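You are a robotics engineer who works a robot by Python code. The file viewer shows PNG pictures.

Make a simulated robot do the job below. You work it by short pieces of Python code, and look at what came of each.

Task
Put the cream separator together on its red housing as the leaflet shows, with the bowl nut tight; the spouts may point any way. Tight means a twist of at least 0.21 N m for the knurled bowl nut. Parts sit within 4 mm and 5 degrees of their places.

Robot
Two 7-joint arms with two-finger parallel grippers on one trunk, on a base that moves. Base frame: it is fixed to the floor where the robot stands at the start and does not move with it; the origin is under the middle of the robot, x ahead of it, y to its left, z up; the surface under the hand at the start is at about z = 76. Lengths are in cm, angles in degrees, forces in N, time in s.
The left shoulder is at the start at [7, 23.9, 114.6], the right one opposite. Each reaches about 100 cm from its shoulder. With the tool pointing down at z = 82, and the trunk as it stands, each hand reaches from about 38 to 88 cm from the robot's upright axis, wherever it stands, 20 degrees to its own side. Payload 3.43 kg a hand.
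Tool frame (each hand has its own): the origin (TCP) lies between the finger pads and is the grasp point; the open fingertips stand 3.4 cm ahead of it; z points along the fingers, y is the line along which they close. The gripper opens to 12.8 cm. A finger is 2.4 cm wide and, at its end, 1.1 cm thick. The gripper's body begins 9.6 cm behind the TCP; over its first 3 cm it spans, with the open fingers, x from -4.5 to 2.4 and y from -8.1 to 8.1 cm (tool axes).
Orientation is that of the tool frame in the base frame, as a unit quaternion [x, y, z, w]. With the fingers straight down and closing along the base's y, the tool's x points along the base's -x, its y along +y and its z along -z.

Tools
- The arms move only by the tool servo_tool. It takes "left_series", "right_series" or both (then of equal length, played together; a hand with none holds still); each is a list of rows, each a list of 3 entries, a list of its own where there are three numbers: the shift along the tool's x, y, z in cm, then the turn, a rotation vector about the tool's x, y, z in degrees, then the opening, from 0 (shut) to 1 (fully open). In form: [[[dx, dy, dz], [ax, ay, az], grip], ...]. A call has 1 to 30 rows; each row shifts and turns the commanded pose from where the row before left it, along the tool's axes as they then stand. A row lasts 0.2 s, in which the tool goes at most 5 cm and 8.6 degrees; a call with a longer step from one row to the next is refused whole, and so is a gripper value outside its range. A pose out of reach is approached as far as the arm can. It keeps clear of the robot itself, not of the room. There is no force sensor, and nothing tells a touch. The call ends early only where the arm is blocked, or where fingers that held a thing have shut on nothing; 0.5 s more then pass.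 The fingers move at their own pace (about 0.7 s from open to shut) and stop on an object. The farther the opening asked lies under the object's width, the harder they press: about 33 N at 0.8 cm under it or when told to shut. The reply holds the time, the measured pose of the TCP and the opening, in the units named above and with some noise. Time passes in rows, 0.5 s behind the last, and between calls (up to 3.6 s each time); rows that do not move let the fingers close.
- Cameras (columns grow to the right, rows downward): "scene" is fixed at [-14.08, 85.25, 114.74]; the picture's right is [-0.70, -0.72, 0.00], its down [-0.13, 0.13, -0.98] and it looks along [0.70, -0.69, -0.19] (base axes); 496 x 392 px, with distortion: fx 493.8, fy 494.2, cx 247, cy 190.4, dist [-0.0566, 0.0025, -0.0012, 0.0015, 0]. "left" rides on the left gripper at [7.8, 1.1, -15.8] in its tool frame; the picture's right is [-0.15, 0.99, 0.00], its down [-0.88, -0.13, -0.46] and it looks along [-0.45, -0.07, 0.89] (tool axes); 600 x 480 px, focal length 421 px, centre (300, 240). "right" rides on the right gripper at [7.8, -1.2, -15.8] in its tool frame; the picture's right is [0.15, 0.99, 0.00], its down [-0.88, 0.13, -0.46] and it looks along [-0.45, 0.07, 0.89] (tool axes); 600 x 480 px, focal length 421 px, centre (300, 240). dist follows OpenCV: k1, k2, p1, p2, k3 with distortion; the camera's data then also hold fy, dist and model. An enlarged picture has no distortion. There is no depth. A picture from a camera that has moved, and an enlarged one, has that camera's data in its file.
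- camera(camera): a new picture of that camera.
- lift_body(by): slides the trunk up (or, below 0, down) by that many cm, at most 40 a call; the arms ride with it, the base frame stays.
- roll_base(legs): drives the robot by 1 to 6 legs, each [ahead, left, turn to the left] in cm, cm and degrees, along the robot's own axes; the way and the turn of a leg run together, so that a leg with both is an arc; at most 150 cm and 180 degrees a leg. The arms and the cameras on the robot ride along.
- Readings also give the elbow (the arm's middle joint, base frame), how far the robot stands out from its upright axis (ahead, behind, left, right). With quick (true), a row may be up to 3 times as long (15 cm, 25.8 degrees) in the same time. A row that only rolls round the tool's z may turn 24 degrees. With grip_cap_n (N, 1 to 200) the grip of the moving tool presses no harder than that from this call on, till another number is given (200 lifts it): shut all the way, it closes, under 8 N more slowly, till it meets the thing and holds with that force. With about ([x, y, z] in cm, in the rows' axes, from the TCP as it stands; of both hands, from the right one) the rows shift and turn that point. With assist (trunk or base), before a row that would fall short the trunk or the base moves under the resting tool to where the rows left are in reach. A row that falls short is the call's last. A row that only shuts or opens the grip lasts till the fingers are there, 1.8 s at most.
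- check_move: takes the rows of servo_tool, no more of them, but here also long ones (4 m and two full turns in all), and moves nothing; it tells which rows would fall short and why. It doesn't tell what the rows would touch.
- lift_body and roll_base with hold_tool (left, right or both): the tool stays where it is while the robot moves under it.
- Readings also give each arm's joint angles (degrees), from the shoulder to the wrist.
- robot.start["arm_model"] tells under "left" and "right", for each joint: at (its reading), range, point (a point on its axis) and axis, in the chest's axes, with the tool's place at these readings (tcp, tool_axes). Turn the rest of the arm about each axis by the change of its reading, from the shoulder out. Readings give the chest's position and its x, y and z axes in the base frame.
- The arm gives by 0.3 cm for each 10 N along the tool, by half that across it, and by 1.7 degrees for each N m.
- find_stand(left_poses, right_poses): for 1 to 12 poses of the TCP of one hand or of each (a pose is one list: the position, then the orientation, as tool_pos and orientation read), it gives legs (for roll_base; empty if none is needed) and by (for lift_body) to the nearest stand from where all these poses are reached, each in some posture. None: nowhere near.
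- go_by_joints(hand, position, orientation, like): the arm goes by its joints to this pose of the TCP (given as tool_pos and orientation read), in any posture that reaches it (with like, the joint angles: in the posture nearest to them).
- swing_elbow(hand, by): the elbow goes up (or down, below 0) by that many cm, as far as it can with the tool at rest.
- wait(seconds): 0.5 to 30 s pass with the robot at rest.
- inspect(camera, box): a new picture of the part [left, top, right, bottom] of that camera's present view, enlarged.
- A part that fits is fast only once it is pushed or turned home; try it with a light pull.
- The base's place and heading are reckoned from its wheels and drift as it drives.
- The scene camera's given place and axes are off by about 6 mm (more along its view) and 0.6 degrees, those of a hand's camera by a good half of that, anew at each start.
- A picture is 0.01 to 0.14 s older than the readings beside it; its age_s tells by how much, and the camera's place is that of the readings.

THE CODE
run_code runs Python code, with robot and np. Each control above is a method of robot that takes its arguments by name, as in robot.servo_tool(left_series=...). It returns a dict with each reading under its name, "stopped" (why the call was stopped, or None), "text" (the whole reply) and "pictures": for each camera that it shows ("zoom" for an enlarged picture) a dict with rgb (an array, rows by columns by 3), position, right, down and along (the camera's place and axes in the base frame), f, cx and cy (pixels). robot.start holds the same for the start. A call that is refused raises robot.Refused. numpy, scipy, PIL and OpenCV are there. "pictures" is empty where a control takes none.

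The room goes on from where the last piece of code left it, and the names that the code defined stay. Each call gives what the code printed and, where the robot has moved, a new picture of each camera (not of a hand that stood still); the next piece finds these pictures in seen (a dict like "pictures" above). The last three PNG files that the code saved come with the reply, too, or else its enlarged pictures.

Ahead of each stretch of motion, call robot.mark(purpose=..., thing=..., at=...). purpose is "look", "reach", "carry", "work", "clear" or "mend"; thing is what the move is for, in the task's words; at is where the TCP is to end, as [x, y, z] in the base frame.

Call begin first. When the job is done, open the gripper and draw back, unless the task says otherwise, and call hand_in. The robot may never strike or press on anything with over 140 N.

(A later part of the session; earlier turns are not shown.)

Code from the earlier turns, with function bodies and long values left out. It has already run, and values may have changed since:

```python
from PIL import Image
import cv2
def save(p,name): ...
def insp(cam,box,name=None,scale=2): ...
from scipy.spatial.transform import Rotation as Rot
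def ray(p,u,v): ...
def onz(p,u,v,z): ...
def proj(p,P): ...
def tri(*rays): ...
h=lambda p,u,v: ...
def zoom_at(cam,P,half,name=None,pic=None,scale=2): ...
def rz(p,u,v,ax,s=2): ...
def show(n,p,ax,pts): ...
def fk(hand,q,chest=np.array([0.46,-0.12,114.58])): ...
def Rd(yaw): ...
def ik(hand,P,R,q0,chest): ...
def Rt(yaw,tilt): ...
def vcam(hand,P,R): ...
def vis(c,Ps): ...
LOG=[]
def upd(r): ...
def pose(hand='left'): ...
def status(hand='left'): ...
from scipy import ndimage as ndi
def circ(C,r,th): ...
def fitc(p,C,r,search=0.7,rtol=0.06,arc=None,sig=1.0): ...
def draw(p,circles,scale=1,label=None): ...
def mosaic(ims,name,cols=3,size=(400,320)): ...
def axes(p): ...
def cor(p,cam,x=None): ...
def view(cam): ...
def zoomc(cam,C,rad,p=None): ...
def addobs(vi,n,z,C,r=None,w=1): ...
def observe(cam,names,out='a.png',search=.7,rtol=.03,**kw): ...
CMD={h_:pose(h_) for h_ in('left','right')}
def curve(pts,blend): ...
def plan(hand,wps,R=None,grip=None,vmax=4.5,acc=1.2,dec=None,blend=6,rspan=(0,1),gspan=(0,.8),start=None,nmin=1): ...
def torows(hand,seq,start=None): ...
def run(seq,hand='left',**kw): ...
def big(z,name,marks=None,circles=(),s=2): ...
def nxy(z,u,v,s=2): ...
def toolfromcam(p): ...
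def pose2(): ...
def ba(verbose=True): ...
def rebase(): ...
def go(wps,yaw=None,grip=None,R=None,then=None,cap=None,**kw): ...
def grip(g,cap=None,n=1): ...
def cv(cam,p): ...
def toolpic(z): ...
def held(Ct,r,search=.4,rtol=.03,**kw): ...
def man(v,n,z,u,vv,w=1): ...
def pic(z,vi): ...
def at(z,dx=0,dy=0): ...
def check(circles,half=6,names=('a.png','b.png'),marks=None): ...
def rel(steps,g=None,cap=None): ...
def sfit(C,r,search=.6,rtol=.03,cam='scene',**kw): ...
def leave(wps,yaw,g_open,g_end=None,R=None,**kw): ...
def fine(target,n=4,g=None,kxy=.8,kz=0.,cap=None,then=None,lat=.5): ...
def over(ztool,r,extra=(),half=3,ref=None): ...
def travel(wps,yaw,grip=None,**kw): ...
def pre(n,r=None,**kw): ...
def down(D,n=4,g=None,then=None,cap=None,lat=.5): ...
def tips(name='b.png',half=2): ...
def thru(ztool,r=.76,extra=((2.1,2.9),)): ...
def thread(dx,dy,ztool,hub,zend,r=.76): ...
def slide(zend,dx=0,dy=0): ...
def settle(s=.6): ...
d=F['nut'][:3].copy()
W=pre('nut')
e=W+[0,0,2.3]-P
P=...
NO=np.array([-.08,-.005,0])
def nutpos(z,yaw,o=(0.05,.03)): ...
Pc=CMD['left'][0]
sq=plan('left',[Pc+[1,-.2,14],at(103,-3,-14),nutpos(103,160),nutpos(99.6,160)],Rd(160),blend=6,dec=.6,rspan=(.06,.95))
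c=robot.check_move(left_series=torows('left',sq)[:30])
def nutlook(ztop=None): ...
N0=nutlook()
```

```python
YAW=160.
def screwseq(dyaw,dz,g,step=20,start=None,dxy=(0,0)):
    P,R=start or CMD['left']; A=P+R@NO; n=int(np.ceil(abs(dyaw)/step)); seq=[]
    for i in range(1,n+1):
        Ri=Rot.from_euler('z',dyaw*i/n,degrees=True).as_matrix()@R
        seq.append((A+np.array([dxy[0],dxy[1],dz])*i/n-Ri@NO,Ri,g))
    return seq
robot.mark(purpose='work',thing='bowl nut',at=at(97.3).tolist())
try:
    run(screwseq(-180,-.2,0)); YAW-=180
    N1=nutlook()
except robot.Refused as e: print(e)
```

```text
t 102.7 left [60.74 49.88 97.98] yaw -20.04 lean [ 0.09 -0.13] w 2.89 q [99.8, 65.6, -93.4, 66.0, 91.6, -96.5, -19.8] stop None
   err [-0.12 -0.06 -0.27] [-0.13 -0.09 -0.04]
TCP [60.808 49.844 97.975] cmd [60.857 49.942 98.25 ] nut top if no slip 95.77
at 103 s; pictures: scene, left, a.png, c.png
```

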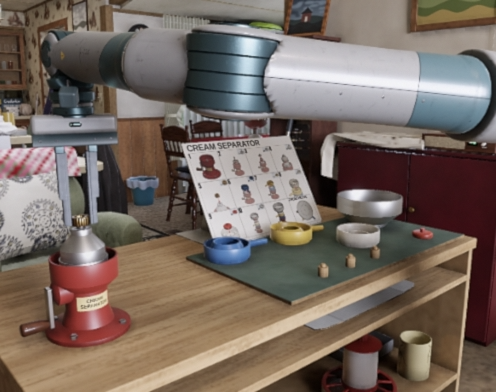

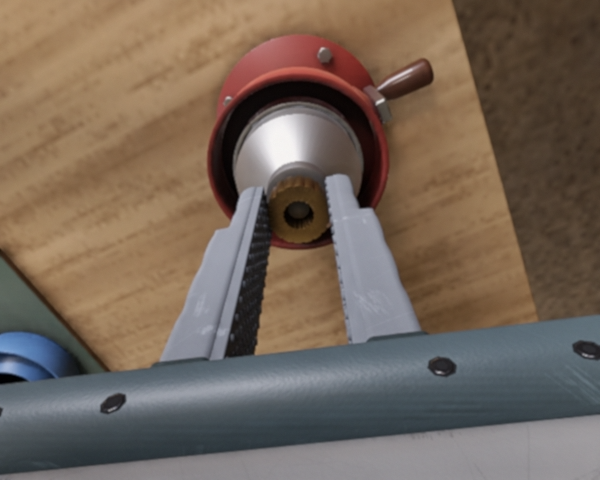

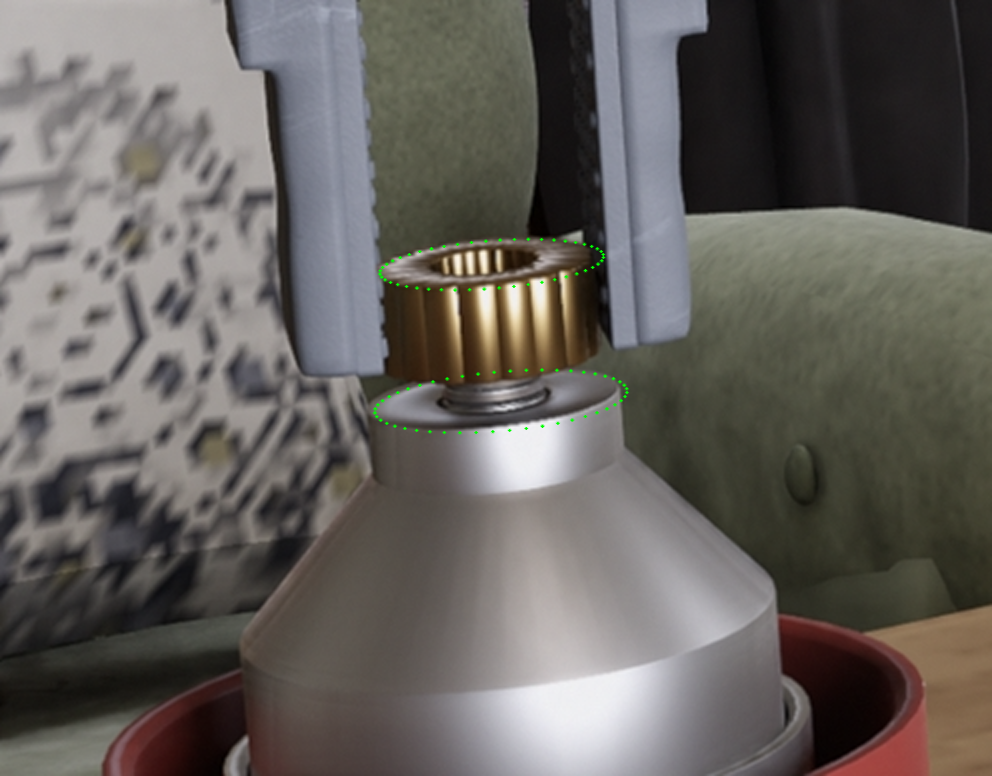

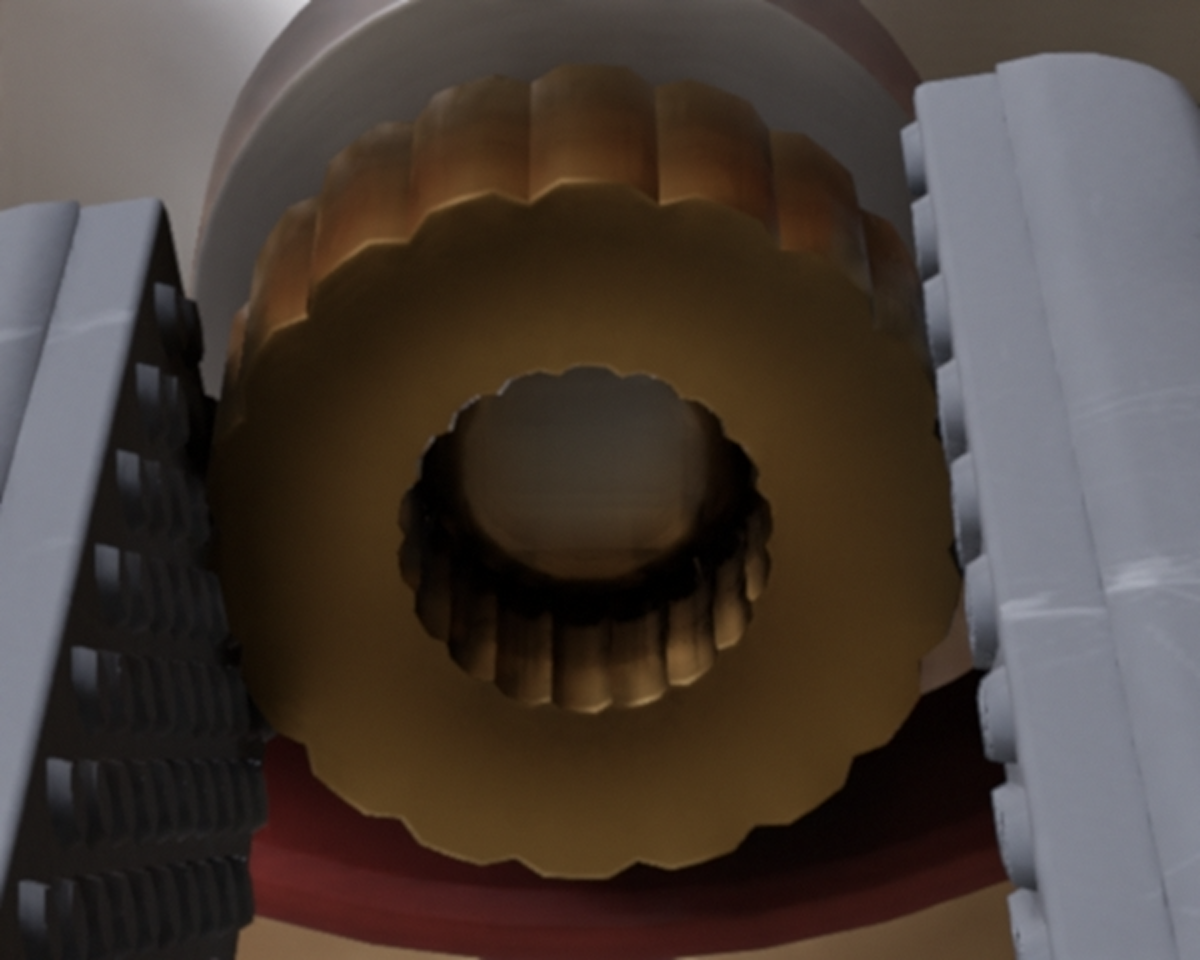

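```python
run(screwseq(-140,-.35,0,dxy=(0,-.03))); YAW-=140
N2=nutlook(); big(zoomc('right',at(94),2),'b.png')
```

```text
t 104.7 left [60.95 49.93 97.94] yaw -159.96 lean [ 0.15 -0.21] w 2.89 q [99.3, 65.5, -93.1, 65.8, 91.5, -96.2, -160.0] stop None
   err [-0.06  0.03  0.04] [-0.21 -0.15  0.04]
TCP [60.957 49.791 97.95 ] cmd [61.007 49.903 97.9  ] nut top if no slip 95.75
at 105 s; pictures: scene, left, a.png, c.png, b.png
```

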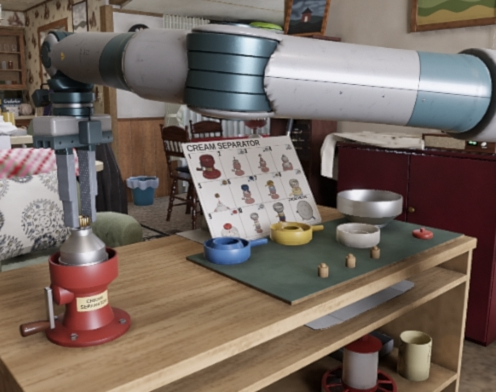

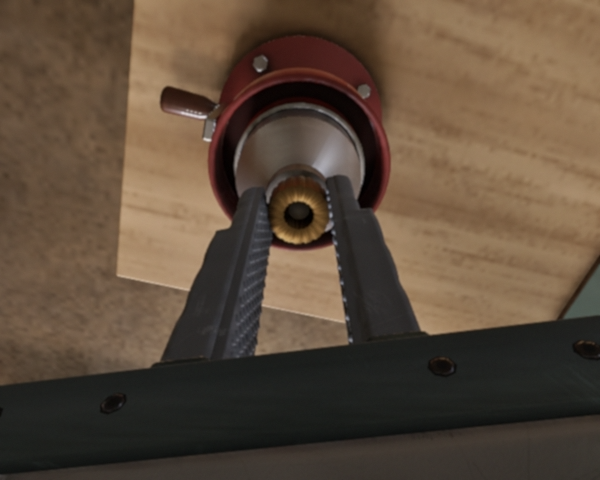

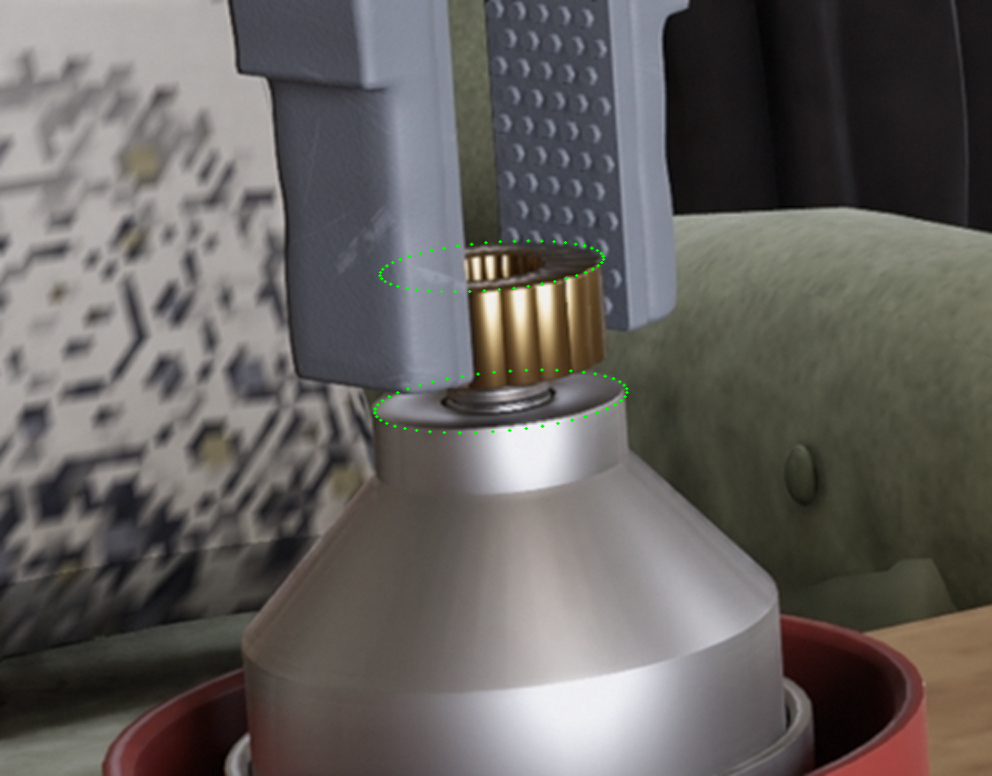

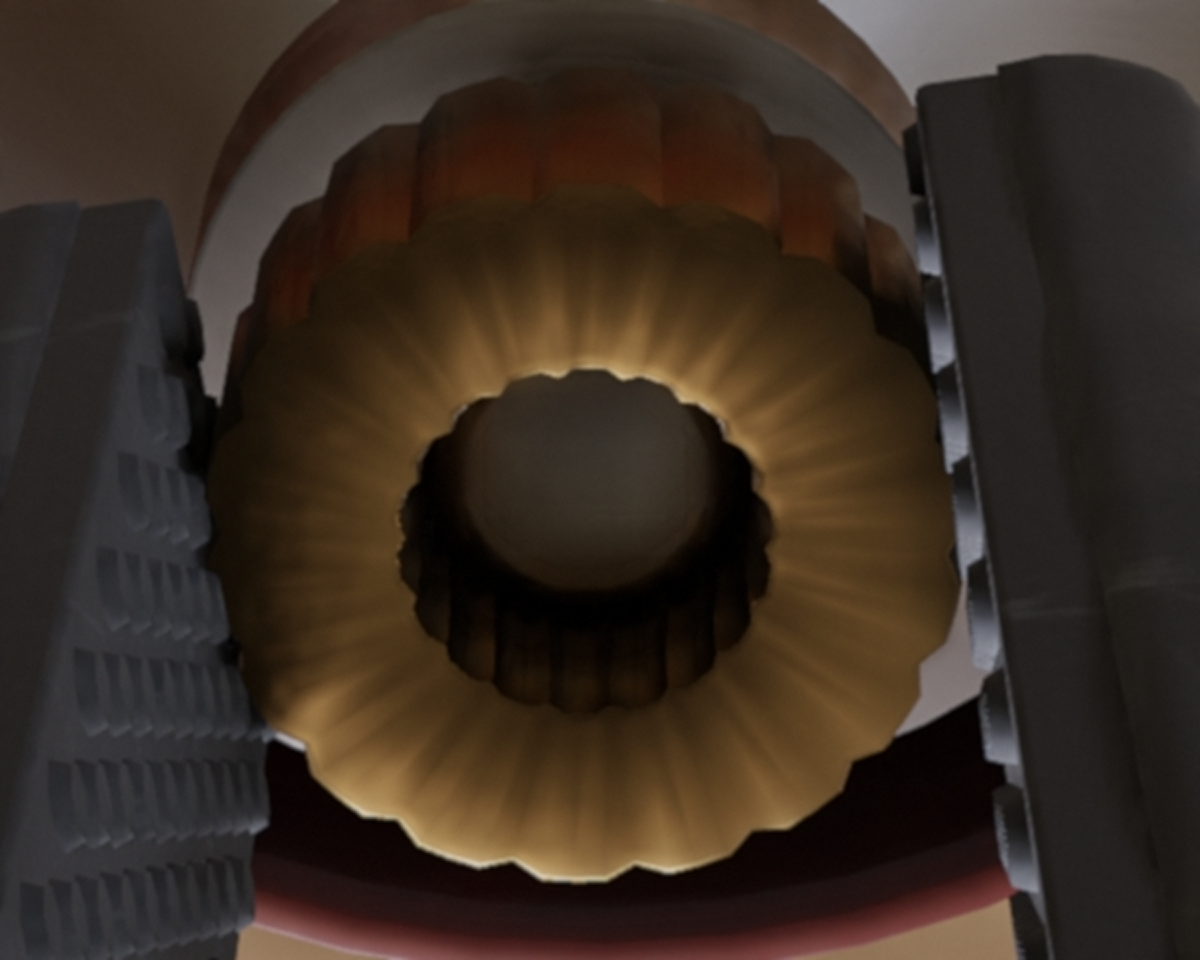

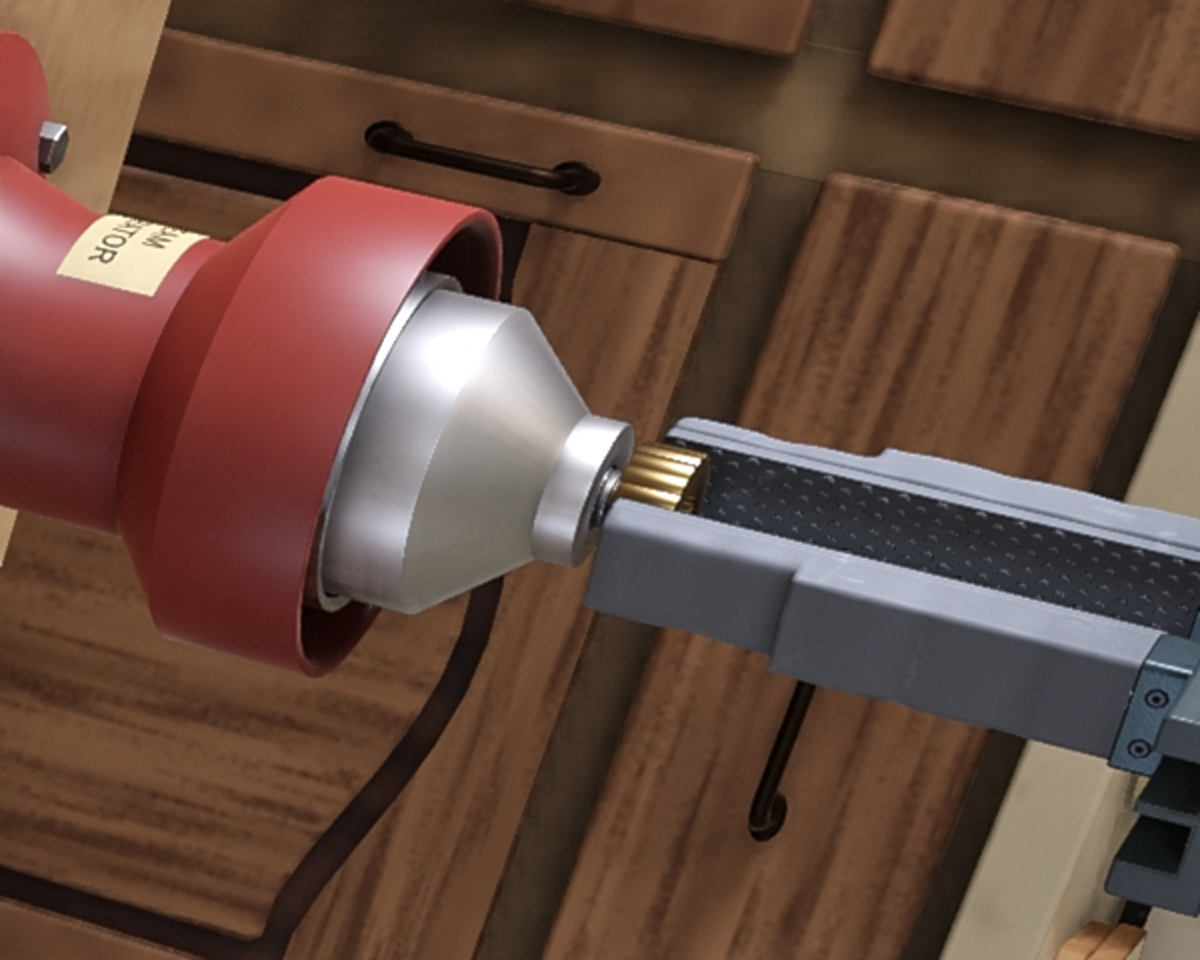

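```python
def regrip(dz,cap=15,back=320):
    global NO,YAW
    P,R=CMD['left']; A=P+R@NO; NO=np.zeros(3)
    seq=[(P,R,.33)]+screwseq(back,dz,.33,23.5,start=(P,R),dxy=(A-P)[:2]); seq.append((seq[-1][0],seq[-1][1],0))
    run(seq,grip_cap_n=cap); YAW+=back
regrip(.45)
N3=nutlook(95.72); import shutil; big(N3[0],'b.png',None,[(at(95.72),1.5)]); a=held([0,0,pose2()[0][2]-95.72],.735)
```

```text
t 109.9 left [60.89 49.85 97.96] yaw 159.96 lean [ 0.21 -0.15] w 2.93 q [101.1, 65.7, -95.8, 66.4, 92.5, -95.5, 160.4] stop None
   err [-0.04 -0.03 -0.39] [-0.15 -0.21 -0.04]
TCP [60.883 49.726 98.033] cmd [60.93 49.88 98.35] nut top if no slip 95.72
held [0.054 0.005 2.313] r 0.728 rms 0.51 in 0.61
at 110 s; pictures: scene, left, a.png, c.png, b.png
```

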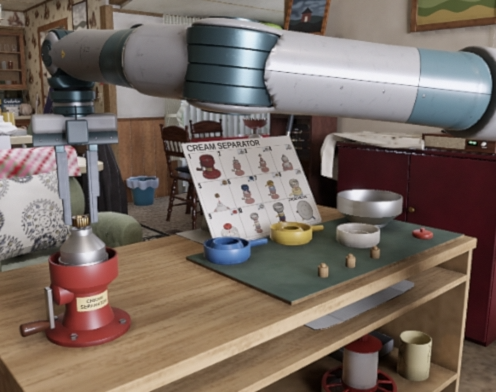

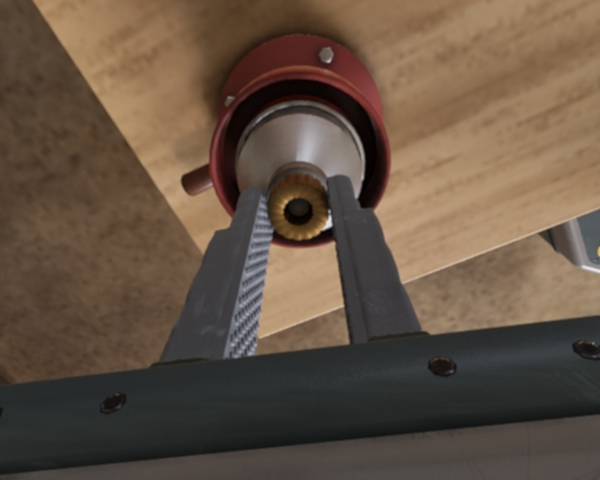

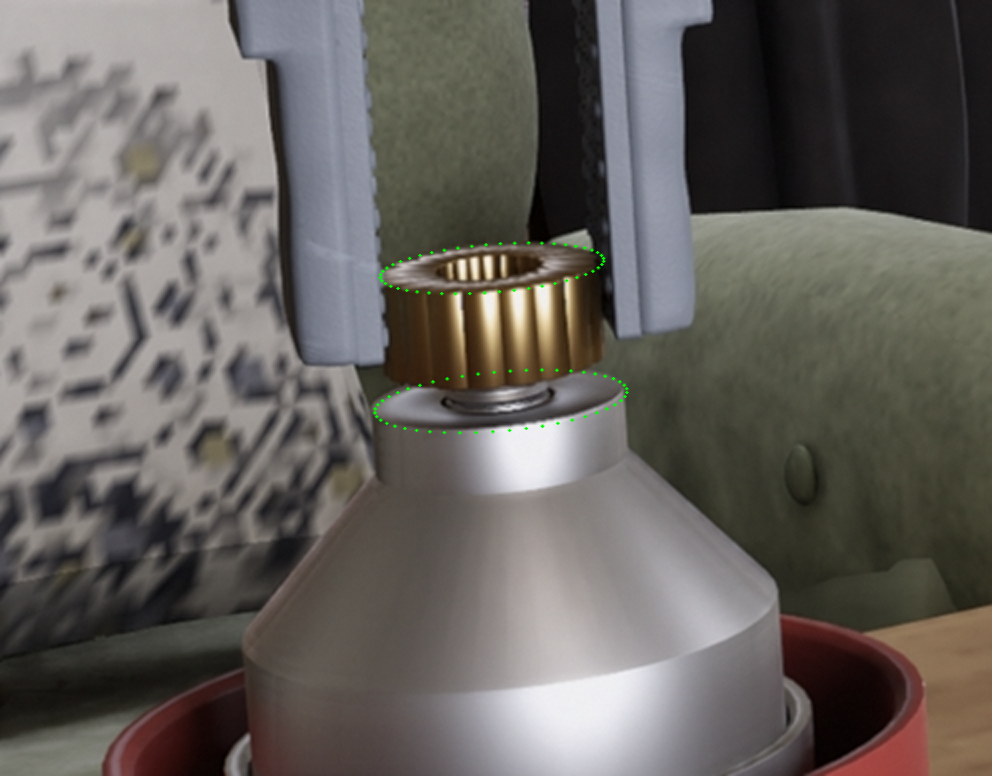

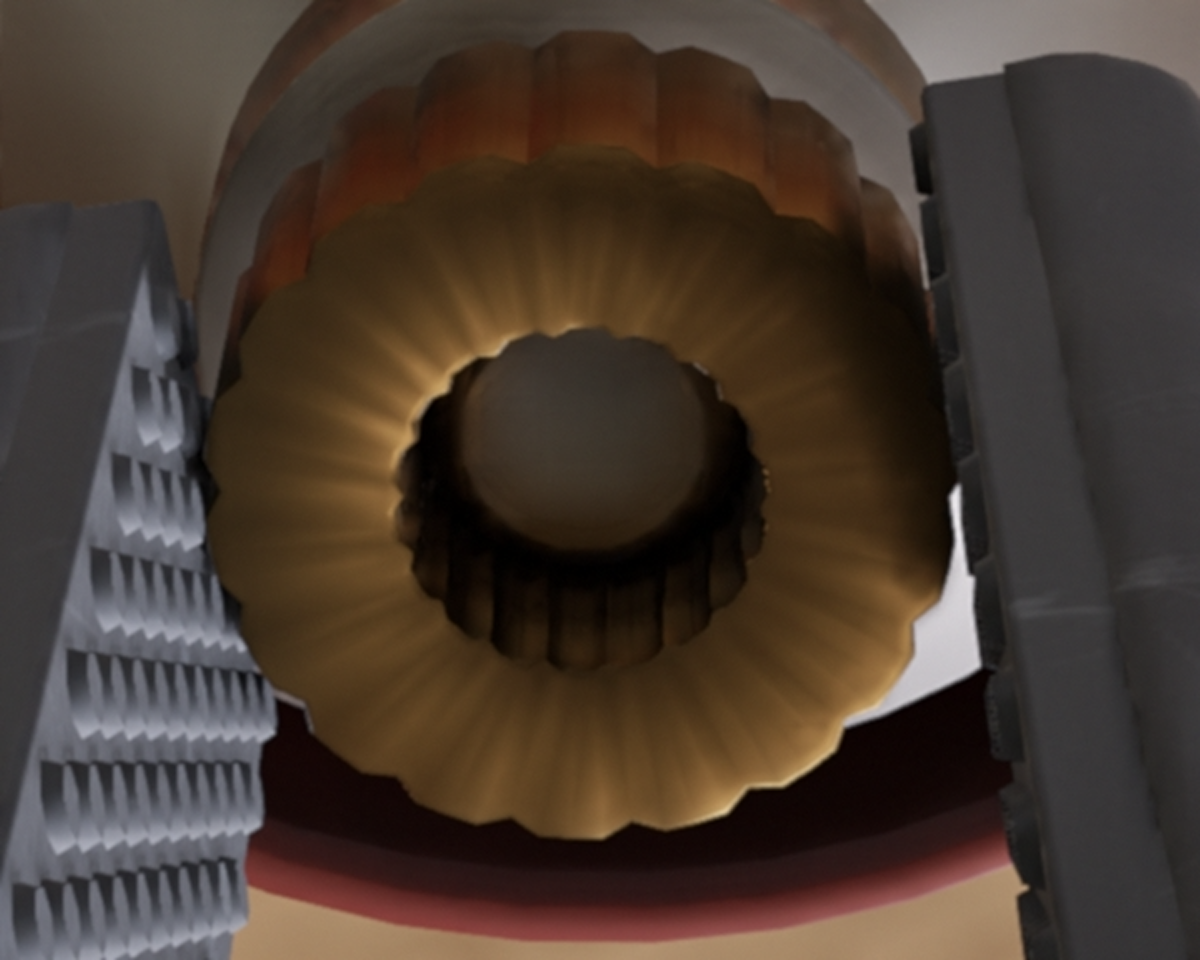

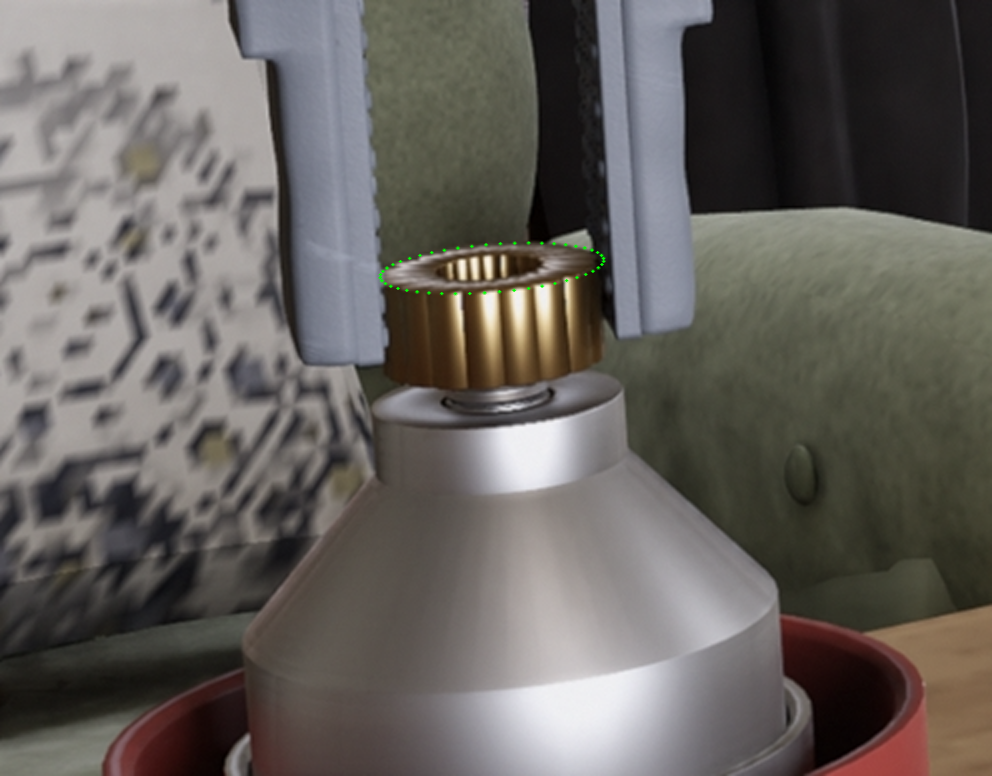

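```python
NO=np.array([.03,0,0])
run(screwseq(-320,-.3,0,23.5)); YAW-=320
N4=nutlook(95.54)
```

```text
t 113.2 left [60.82 49.91 97.92] yaw -160.19 lean [ 0.02 -0.11] w 2.93 q [98.0, 65.7, -91.2, 66.1, 90.7, -96.7, -159.8] stop None
   err [-0.11  0.05 -0.13] [-0.11 -0.02 -0.19]
TCP [60.795 49.801 97.911] cmd [60.93  49.859 98.05 ] nut top if no slip 95.54
at 113 s; pictures: scene, left, a.png, c.png
```

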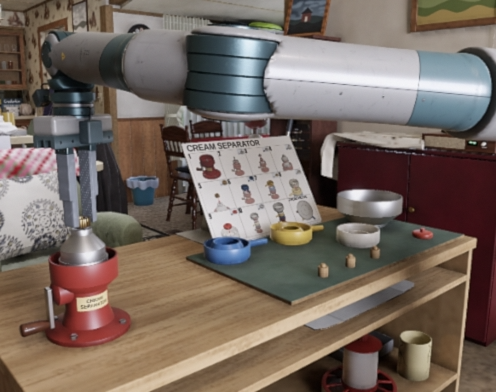

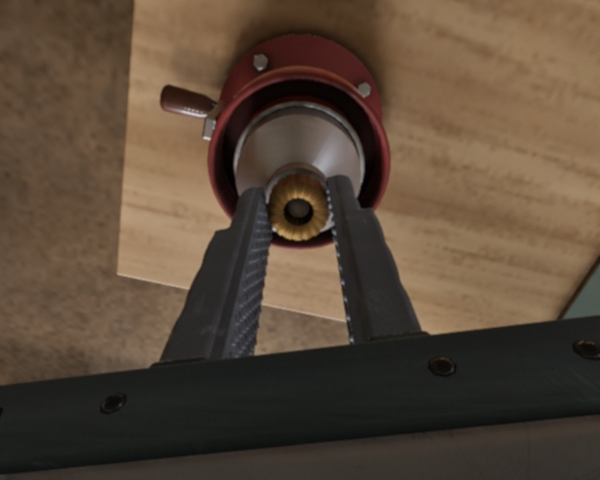

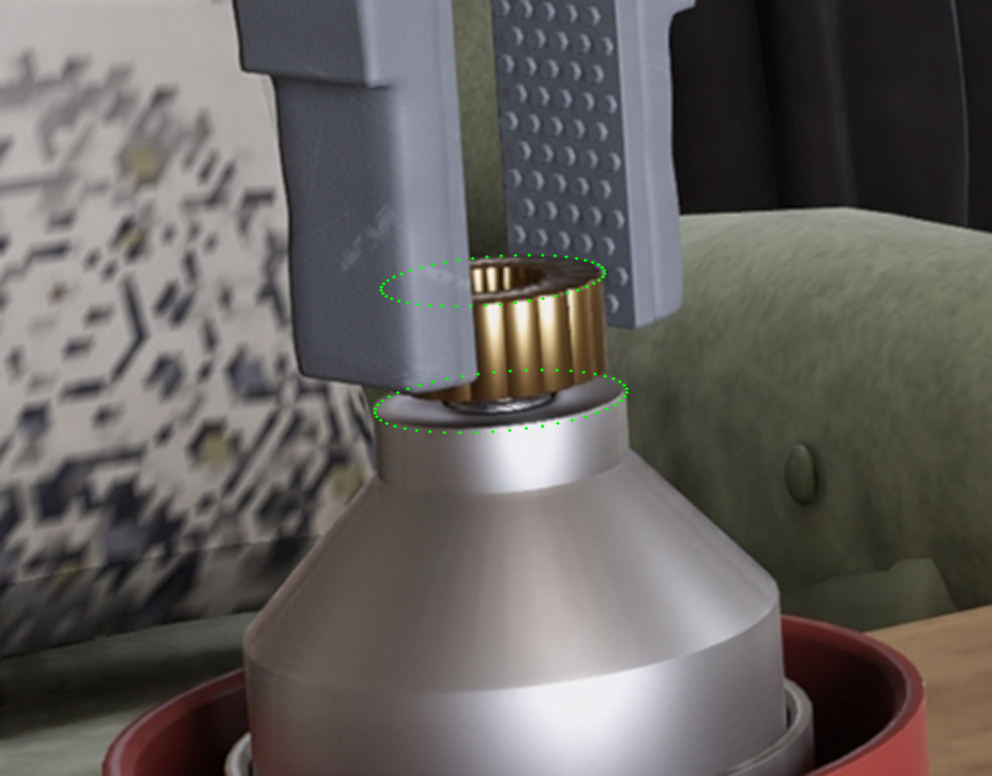

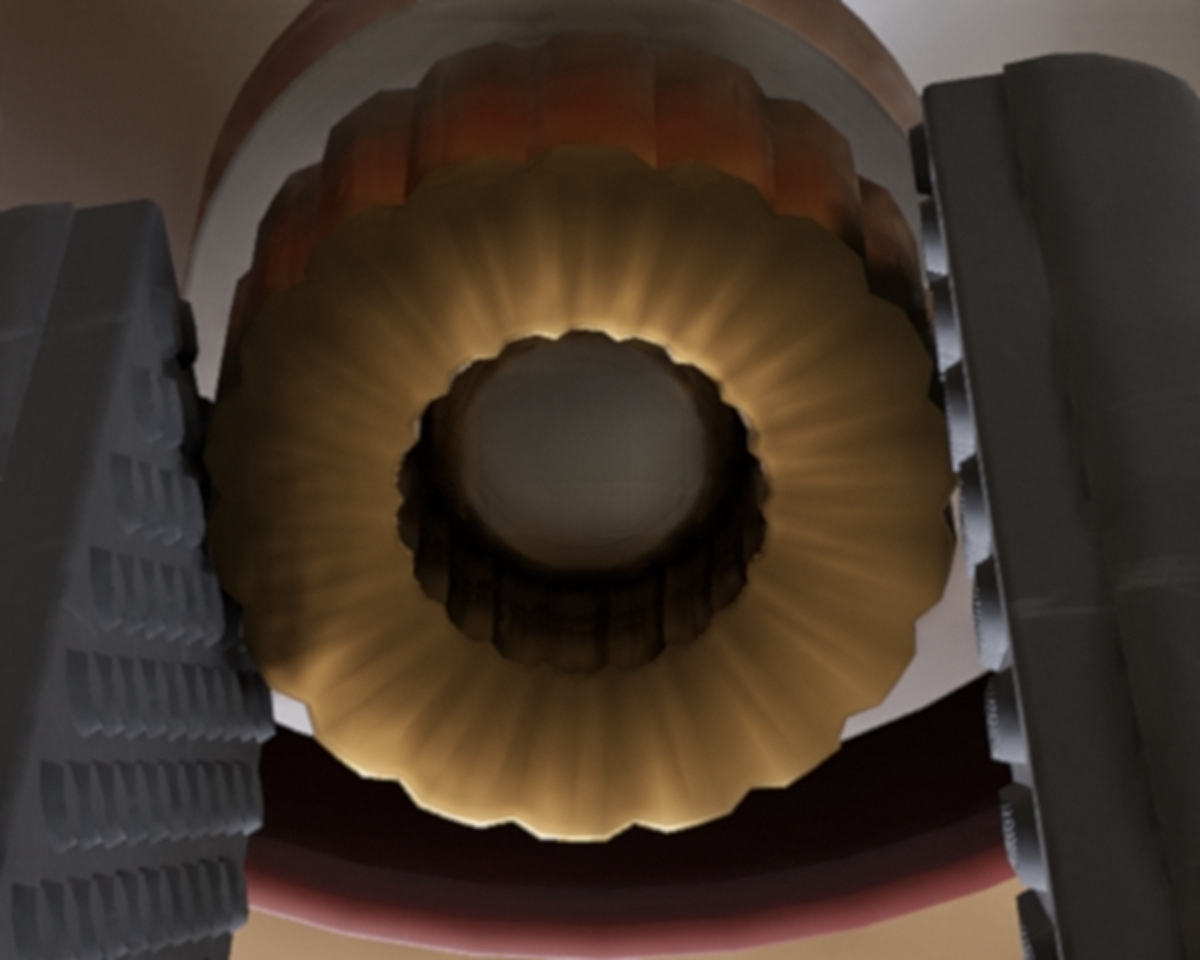

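```python
regrip(.1); NO=np.array([.03,0,0]); N5a=nutlook(95.54)
run(screwseq(-320,-.28,0,23.5)); YAW-=320
N5=nutlook(95.36); big(N5a[1],'b.png',s=1); big(N5[1],'c.png',s=1)
```

```text
t 118.3 left [60.86 49.94 97.96] yaw 159.96 lean [ 0.17 -0.38] w 2.92 q [100.4, 65.5, -95.0, 65.9, 92.4, -95.6, 160.0] stop None
   err [-0.1   0.07 -0.19] [-0.38 -0.17 -0.04]
TCP [60.877 49.788 97.982] cmd [60.958 49.87  98.15 ] nut top if no slip 95.54
t 121.6 left [60.87 49.85 97.9 ] yaw -160.08 lean [0.23 0.04] w 2.87 q [99.7, 65.8, -93.4, 66.4, 91.5, -96.2, -159.7] stop None
   err [-0.09  0.    0.03] [ 0.04 -0.23 -0.08]
TCP [60.912 49.736 97.833] cmd [60.958 49.849 97.87 ] nut top if no slip 95.36
at 122 s; pictures: scene, a.png, b.png, c.png
```

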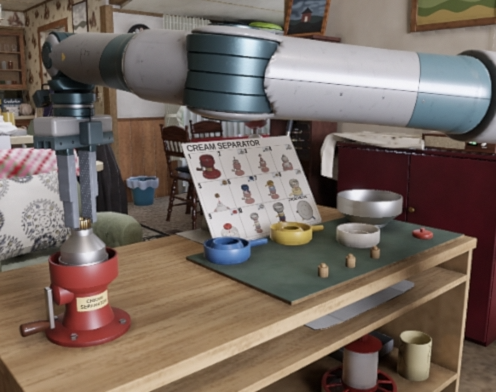

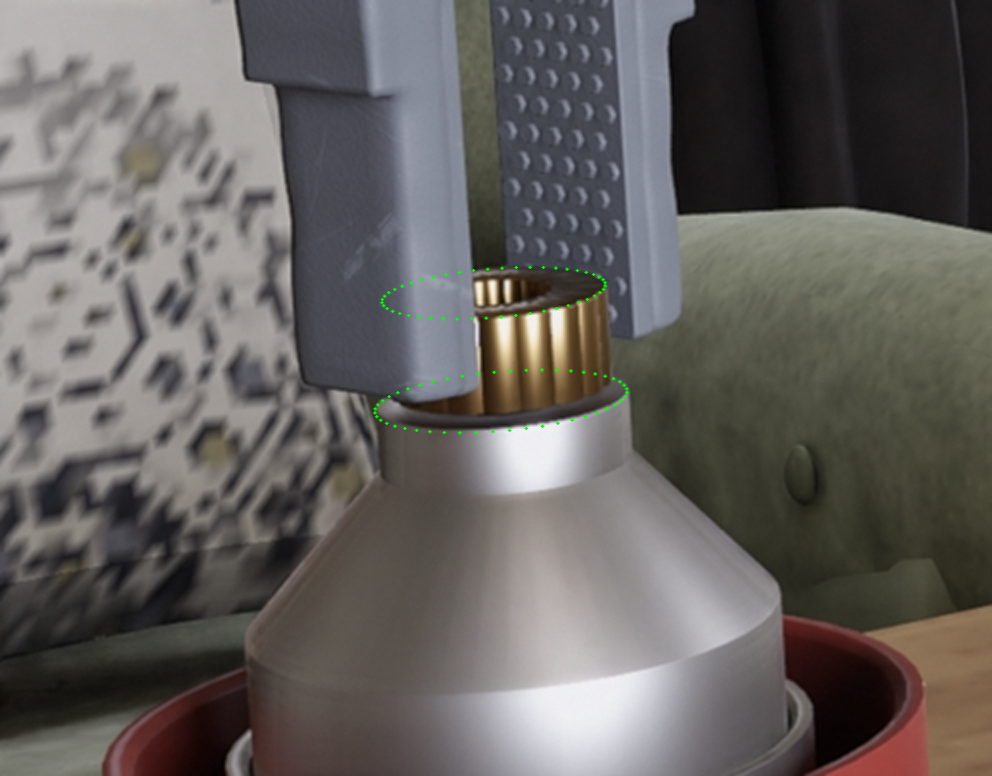

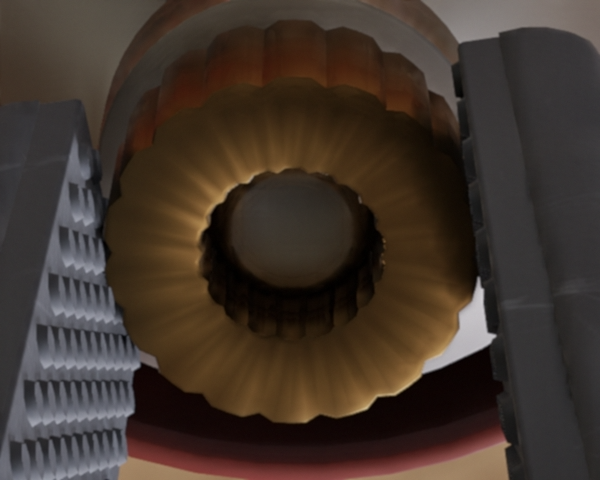

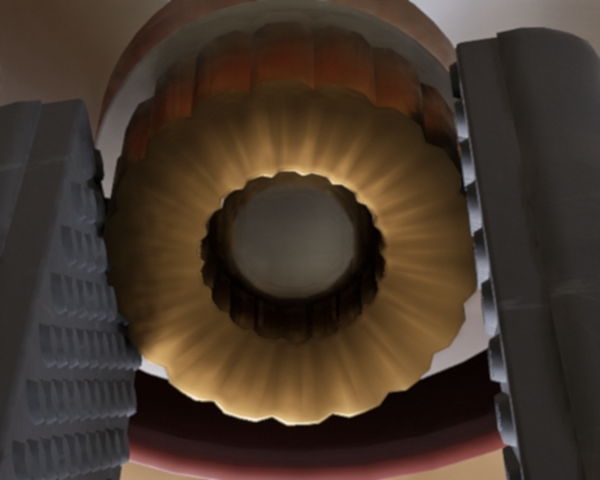

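```python
regrip(.08); NO=np.array([.0,0,0]); N6a=nutlook(95.35)
run(screwseq(-320,-.24,0,23.5)); YAW-=320
N6=nutlook(95.17); big(N6a[1],'b.png',s=1); big(N6[1],'c.png',s=1)
```

```text
t 126.4 left [60.85 49.85 97.96] yaw 159.96 lean [-0.15 -0.21] w 2.96 q [99.9, 65.5, -94.2, 65.6, 92.1, -96.0, 159.9] stop None
   err [-0.14 -0.01  0.01] [-0.21  0.15 -0.04]
TCP [60.814 49.796 97.974] cmd [60.986 49.859 97.95 ] nut top if no slip 95.35
t 130.0 left [60.99 49.86 97.74] yaw -159.85 lean [ 0.06 -0.34] w 2.84 q [98.6, 65.6, -92.6, 65.9, 91.4, -96.0, -159.6] stop None
   err [0.   0.   0.03] [-0.34 -0.06  0.15]
TCP [60.932 49.742 97.716] cmd [60.986 49.859 97.71 ] nut top if no slip 95.17
at 130 s; pictures: scene, a.png, b.png, c.png
```

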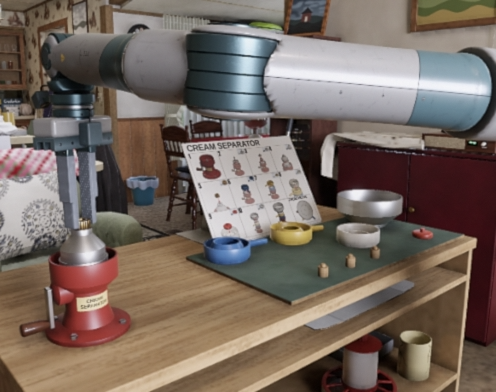

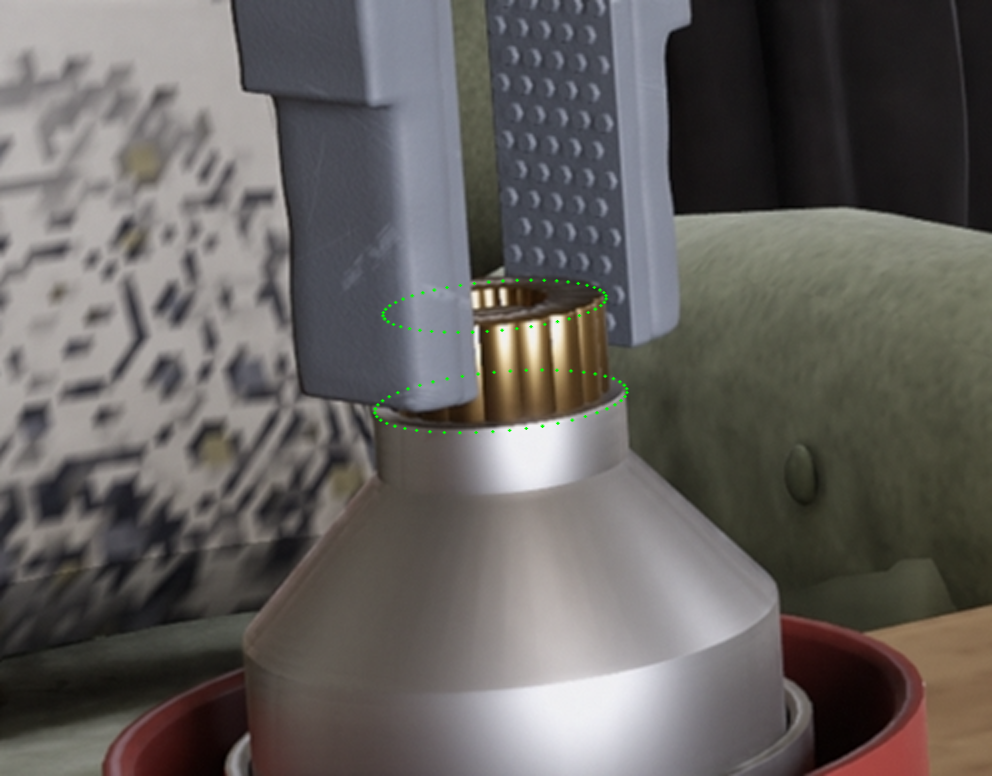

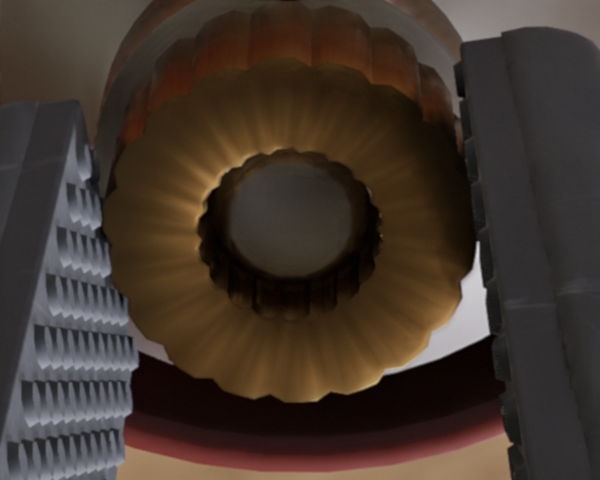

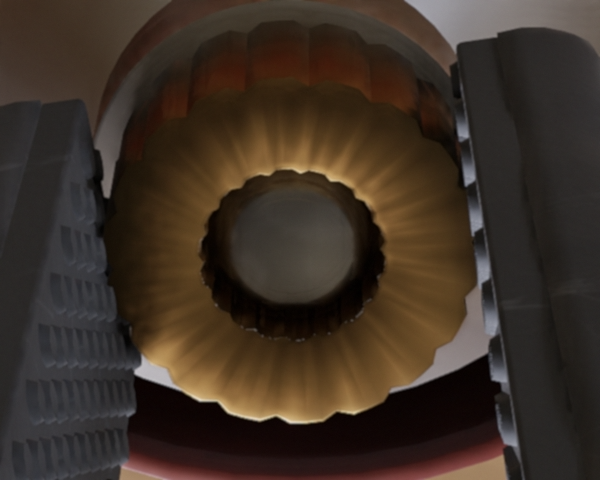

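```python
def knurl(zl,zt):
    C,r,_,_,_=fitc(zl,[0,0,zt],.735,.4,.03,sig=1.5); im=cv2.GaussianBlur(np.sqrt(zl['rgb'].astype(np.float32)),(0,0),1.2)
    th=np.linspace(0,2*np.pi,720,endpoint=False); rs=np.linspace(1.38,1.58,41)*r/.735
    uv=np.array([proj(zl,circ(C,a,th)) for a in rs]).astype(np.float32)-.5; S=cv2.remap(im,uv[...,0],uv[...,1],cv2.INTER_LINEAR)
    G=np.linalg.norm(np.diff(S,axis=0),axis=-1)**3; e=(G*rs[1:,None]).sum(0)/G.sum(0); m=np.abs(th-np.pi)<np.radians(50)
    e=e-ndi.uniform_filter1d(e,40,mode='wrap'); c=(e*np.exp(1j*18*th))[m].mean(); return round(np.degrees(np.angle(c))/18,1),round(abs(c),4)
def yawlag():
    R=pose2()[1]; return round(float(np.degrees(Rot.from_matrix(R@CMD['left'][1].T).as_rotvec()[2])),2)
print([knurl(n[1],2.4) for n in(N0,N1,N2,N3,N4,N5a,N5,N6a,N6)])
regrip(0,cap=20,back=260); N7a=nutlook(95.17); print('knurl',knurl(N7a[1],2.5),'lag',yawlag())
run(screwseq(-70,-.06,0,14)); YAW-=70
N7=nutlook(95.14); print('knurl',knurl(N7[1],2.5),'lag',yawlag()); big(N7a[1],'b.png',s=1); big(N7[1],'c.png',s=1)
```

```text
[(np.float64(9.7), np.float64(0.0126)), (np.float64(-9.8), np.float64(0.0124)), (np.float64(-9.4), np.float64(0.0135)), (np.float64(-8.9), np.float64(0.0133)), (np.float64(-8.8), np.float64(0.0099)), (np.float64(-9.9), np.float64(0.0076)), (np.float64(4.5), np.float64(0.0106)), (np.float64(6.0), np.float64(0.0122)), (np.float64(4.9), np.float64(0.0133))]
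t 134.5 left [60.94 49.84 97.72] yaw 99.82 lean [ 0.01 -0.16] w 2.91 q [99.8, 65.6, -94.4, 66.2, 92.0, -95.6, 100.3] stop None
   err [-0.05 -0.02  0.01] [-0.16 -0.01 -0.18]
TCP [60.861 49.796 97.643] cmd [60.986 49.859 97.71 ] nut top if no slip 95.17
knurl (np.float64(4.2), np.float64(0.0077)) lag -0.16
t 136.1 left [61.03 49.78 97.55] yaw 30.13 lean [ 0.03 -0.11] w 2.91 q [98.5, 65.6, -92.4, 66.1, 91.2, -96.1, 30.5] stop None
   err [ 0.04 -0.08 -0.1 ] [-0.11 -0.03  0.13]
TCP [61.014 49.803 97.584] cmd [60.986 49.859 97.65 ] nut top if no slip 95.14
knurl (np.float64(-5.3), np.float64(0.0066)) lag 0.15
at 136 s; pictures: scene, left, a.png, b.png, c.png
```

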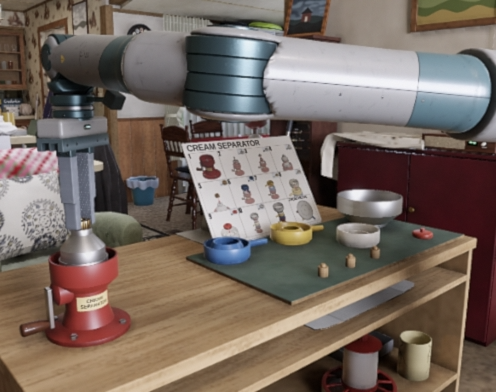

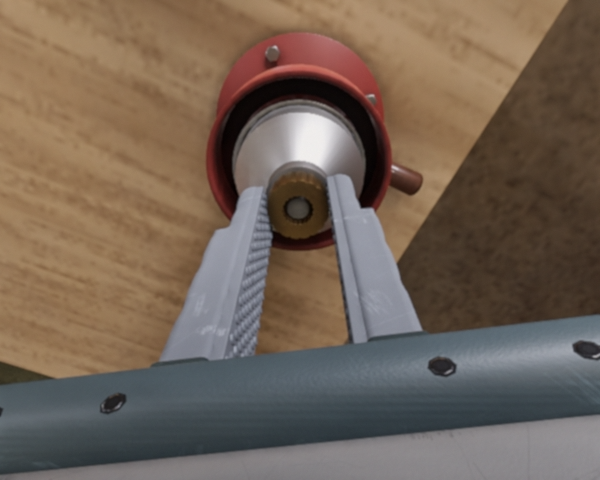

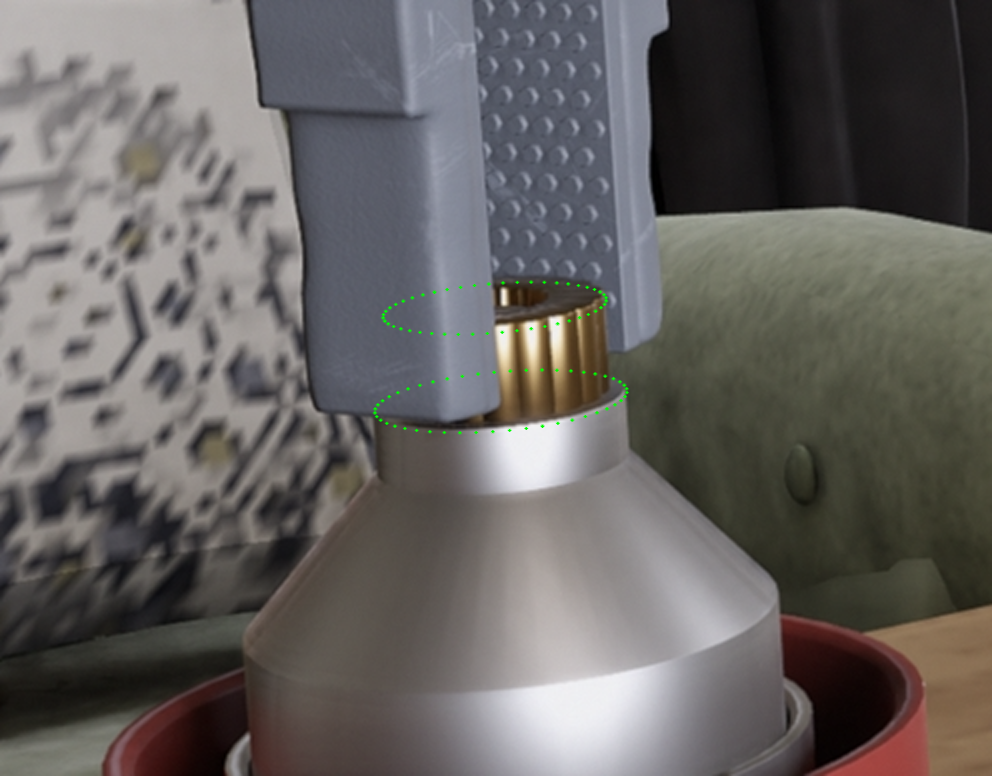

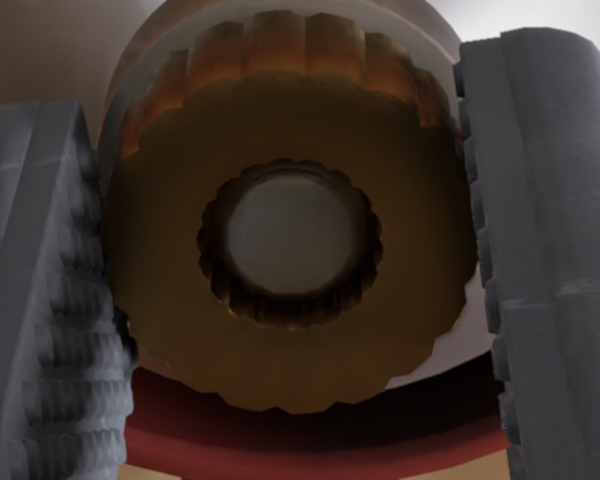

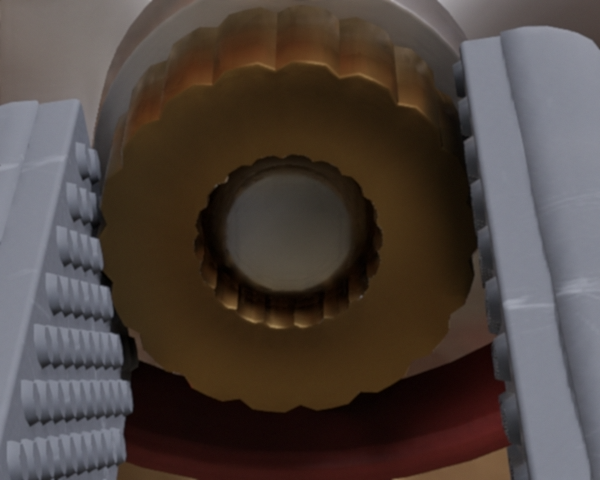

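```python
ims=[cv2.resize(n[0]['rgb'][110:230,225:325],None,fx=4,fy=4,interpolation=cv2.INTER_CUBIC) for n in(N4,N5,N6,N7)]
Image.fromarray(np.hstack(ims)).save('a.png')
for nm,n in zip('2345677',(N2,N3,N4,N5,N6,N7a,N7)):
    a=n[0]['rgb'][110:230,255:275].astype(float); pr=a.mean((1,2)); g=np.abs(np.gradient(ndi.gaussian_filter1d(pr,.7)))
    pk=[i for i in range(1,119) if g[i]>g[i-1] and g[i]>=g[i+1] and g[i]>5]
    print(nm,[round(110+i+.5*(g[i-1]-g[i+1])/(g[i-1]-2*g[i]+g[i+1]),2) for i in pk])
big(zoomc('right',at(94),2),'b.png')
for l in LOG[-12:]:
    q=np.array(l['left_joint angles']); _,Rk,_=fk('left',q); Rk=np.array(l['chest axes']).T@Rk; Rm=Rot.from_quat(l['left_orientation']).as_matrix()
    print(l['t'],l['left_width'],round(np.degrees(np.arctan2(-Rk[1,0],-Rk[0,0])),2),round(np.degrees(np.arctan2(-Rm[1,0],-Rm[0,0])),2))
```

```text
2 [np.float64(120.51), np.float64(125.24), np.float64(136.62), np.float64(143.17), np.float64(193.01), np.float64(196.87), np.float64(201.09), np.float64(204.12), np.float64(211.2)]
3 [np.float64(121.7), np.float64(125.26), np.float64(135.78), np.float64(139.23), np.float64(143.13), np.float64(192.98), np.float64(197.08), np.float64(201.05), np.float64(204.11), np.float64(211.16)]
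4 [np.float64(131.12), np.float64(142.57), np.float64(149.52), np.float64(200.62), np.float64(204.08), np.float64(211.09)]
5 [np.float64(118.03), np.float64(136.83), np.float64(149.88), np.float64(153.18), np.float64(156.47), np.float64(212.02)]
6 [np.float64(122.72), np.float64(137.01), np.float64(141.48), np.float64(152.39), np.float64(156.94), np.float64(160.25), np.float64(211.26)]
7 [np.float64(200.3), np.float64(211.12)]
7 [np.float64(136.96), np.float64(141.4), np.float64(152.4), np.float64(160.33), np.float64(211.36)]
99.4 2.9 159.9 159.85
100.4 2.9 159.9 159.85
102.7 2.89 -20.02 -20.04
104.7 2.89 -160.13 -159.96
109.9 2.93 159.96 159.96
113.2 2.93 -160.06 -160.19
118.3 2.92 159.81 159.96
121.6 2.87 -160.12 -160.08
126.4 2.96 159.98 159.96
130.0 2.84 -159.75 -159.85
134.5 2.91 99.91 99.82
136.1 2.91 30.16 30.13
at 136 s; pictures: a.png, b.png
```

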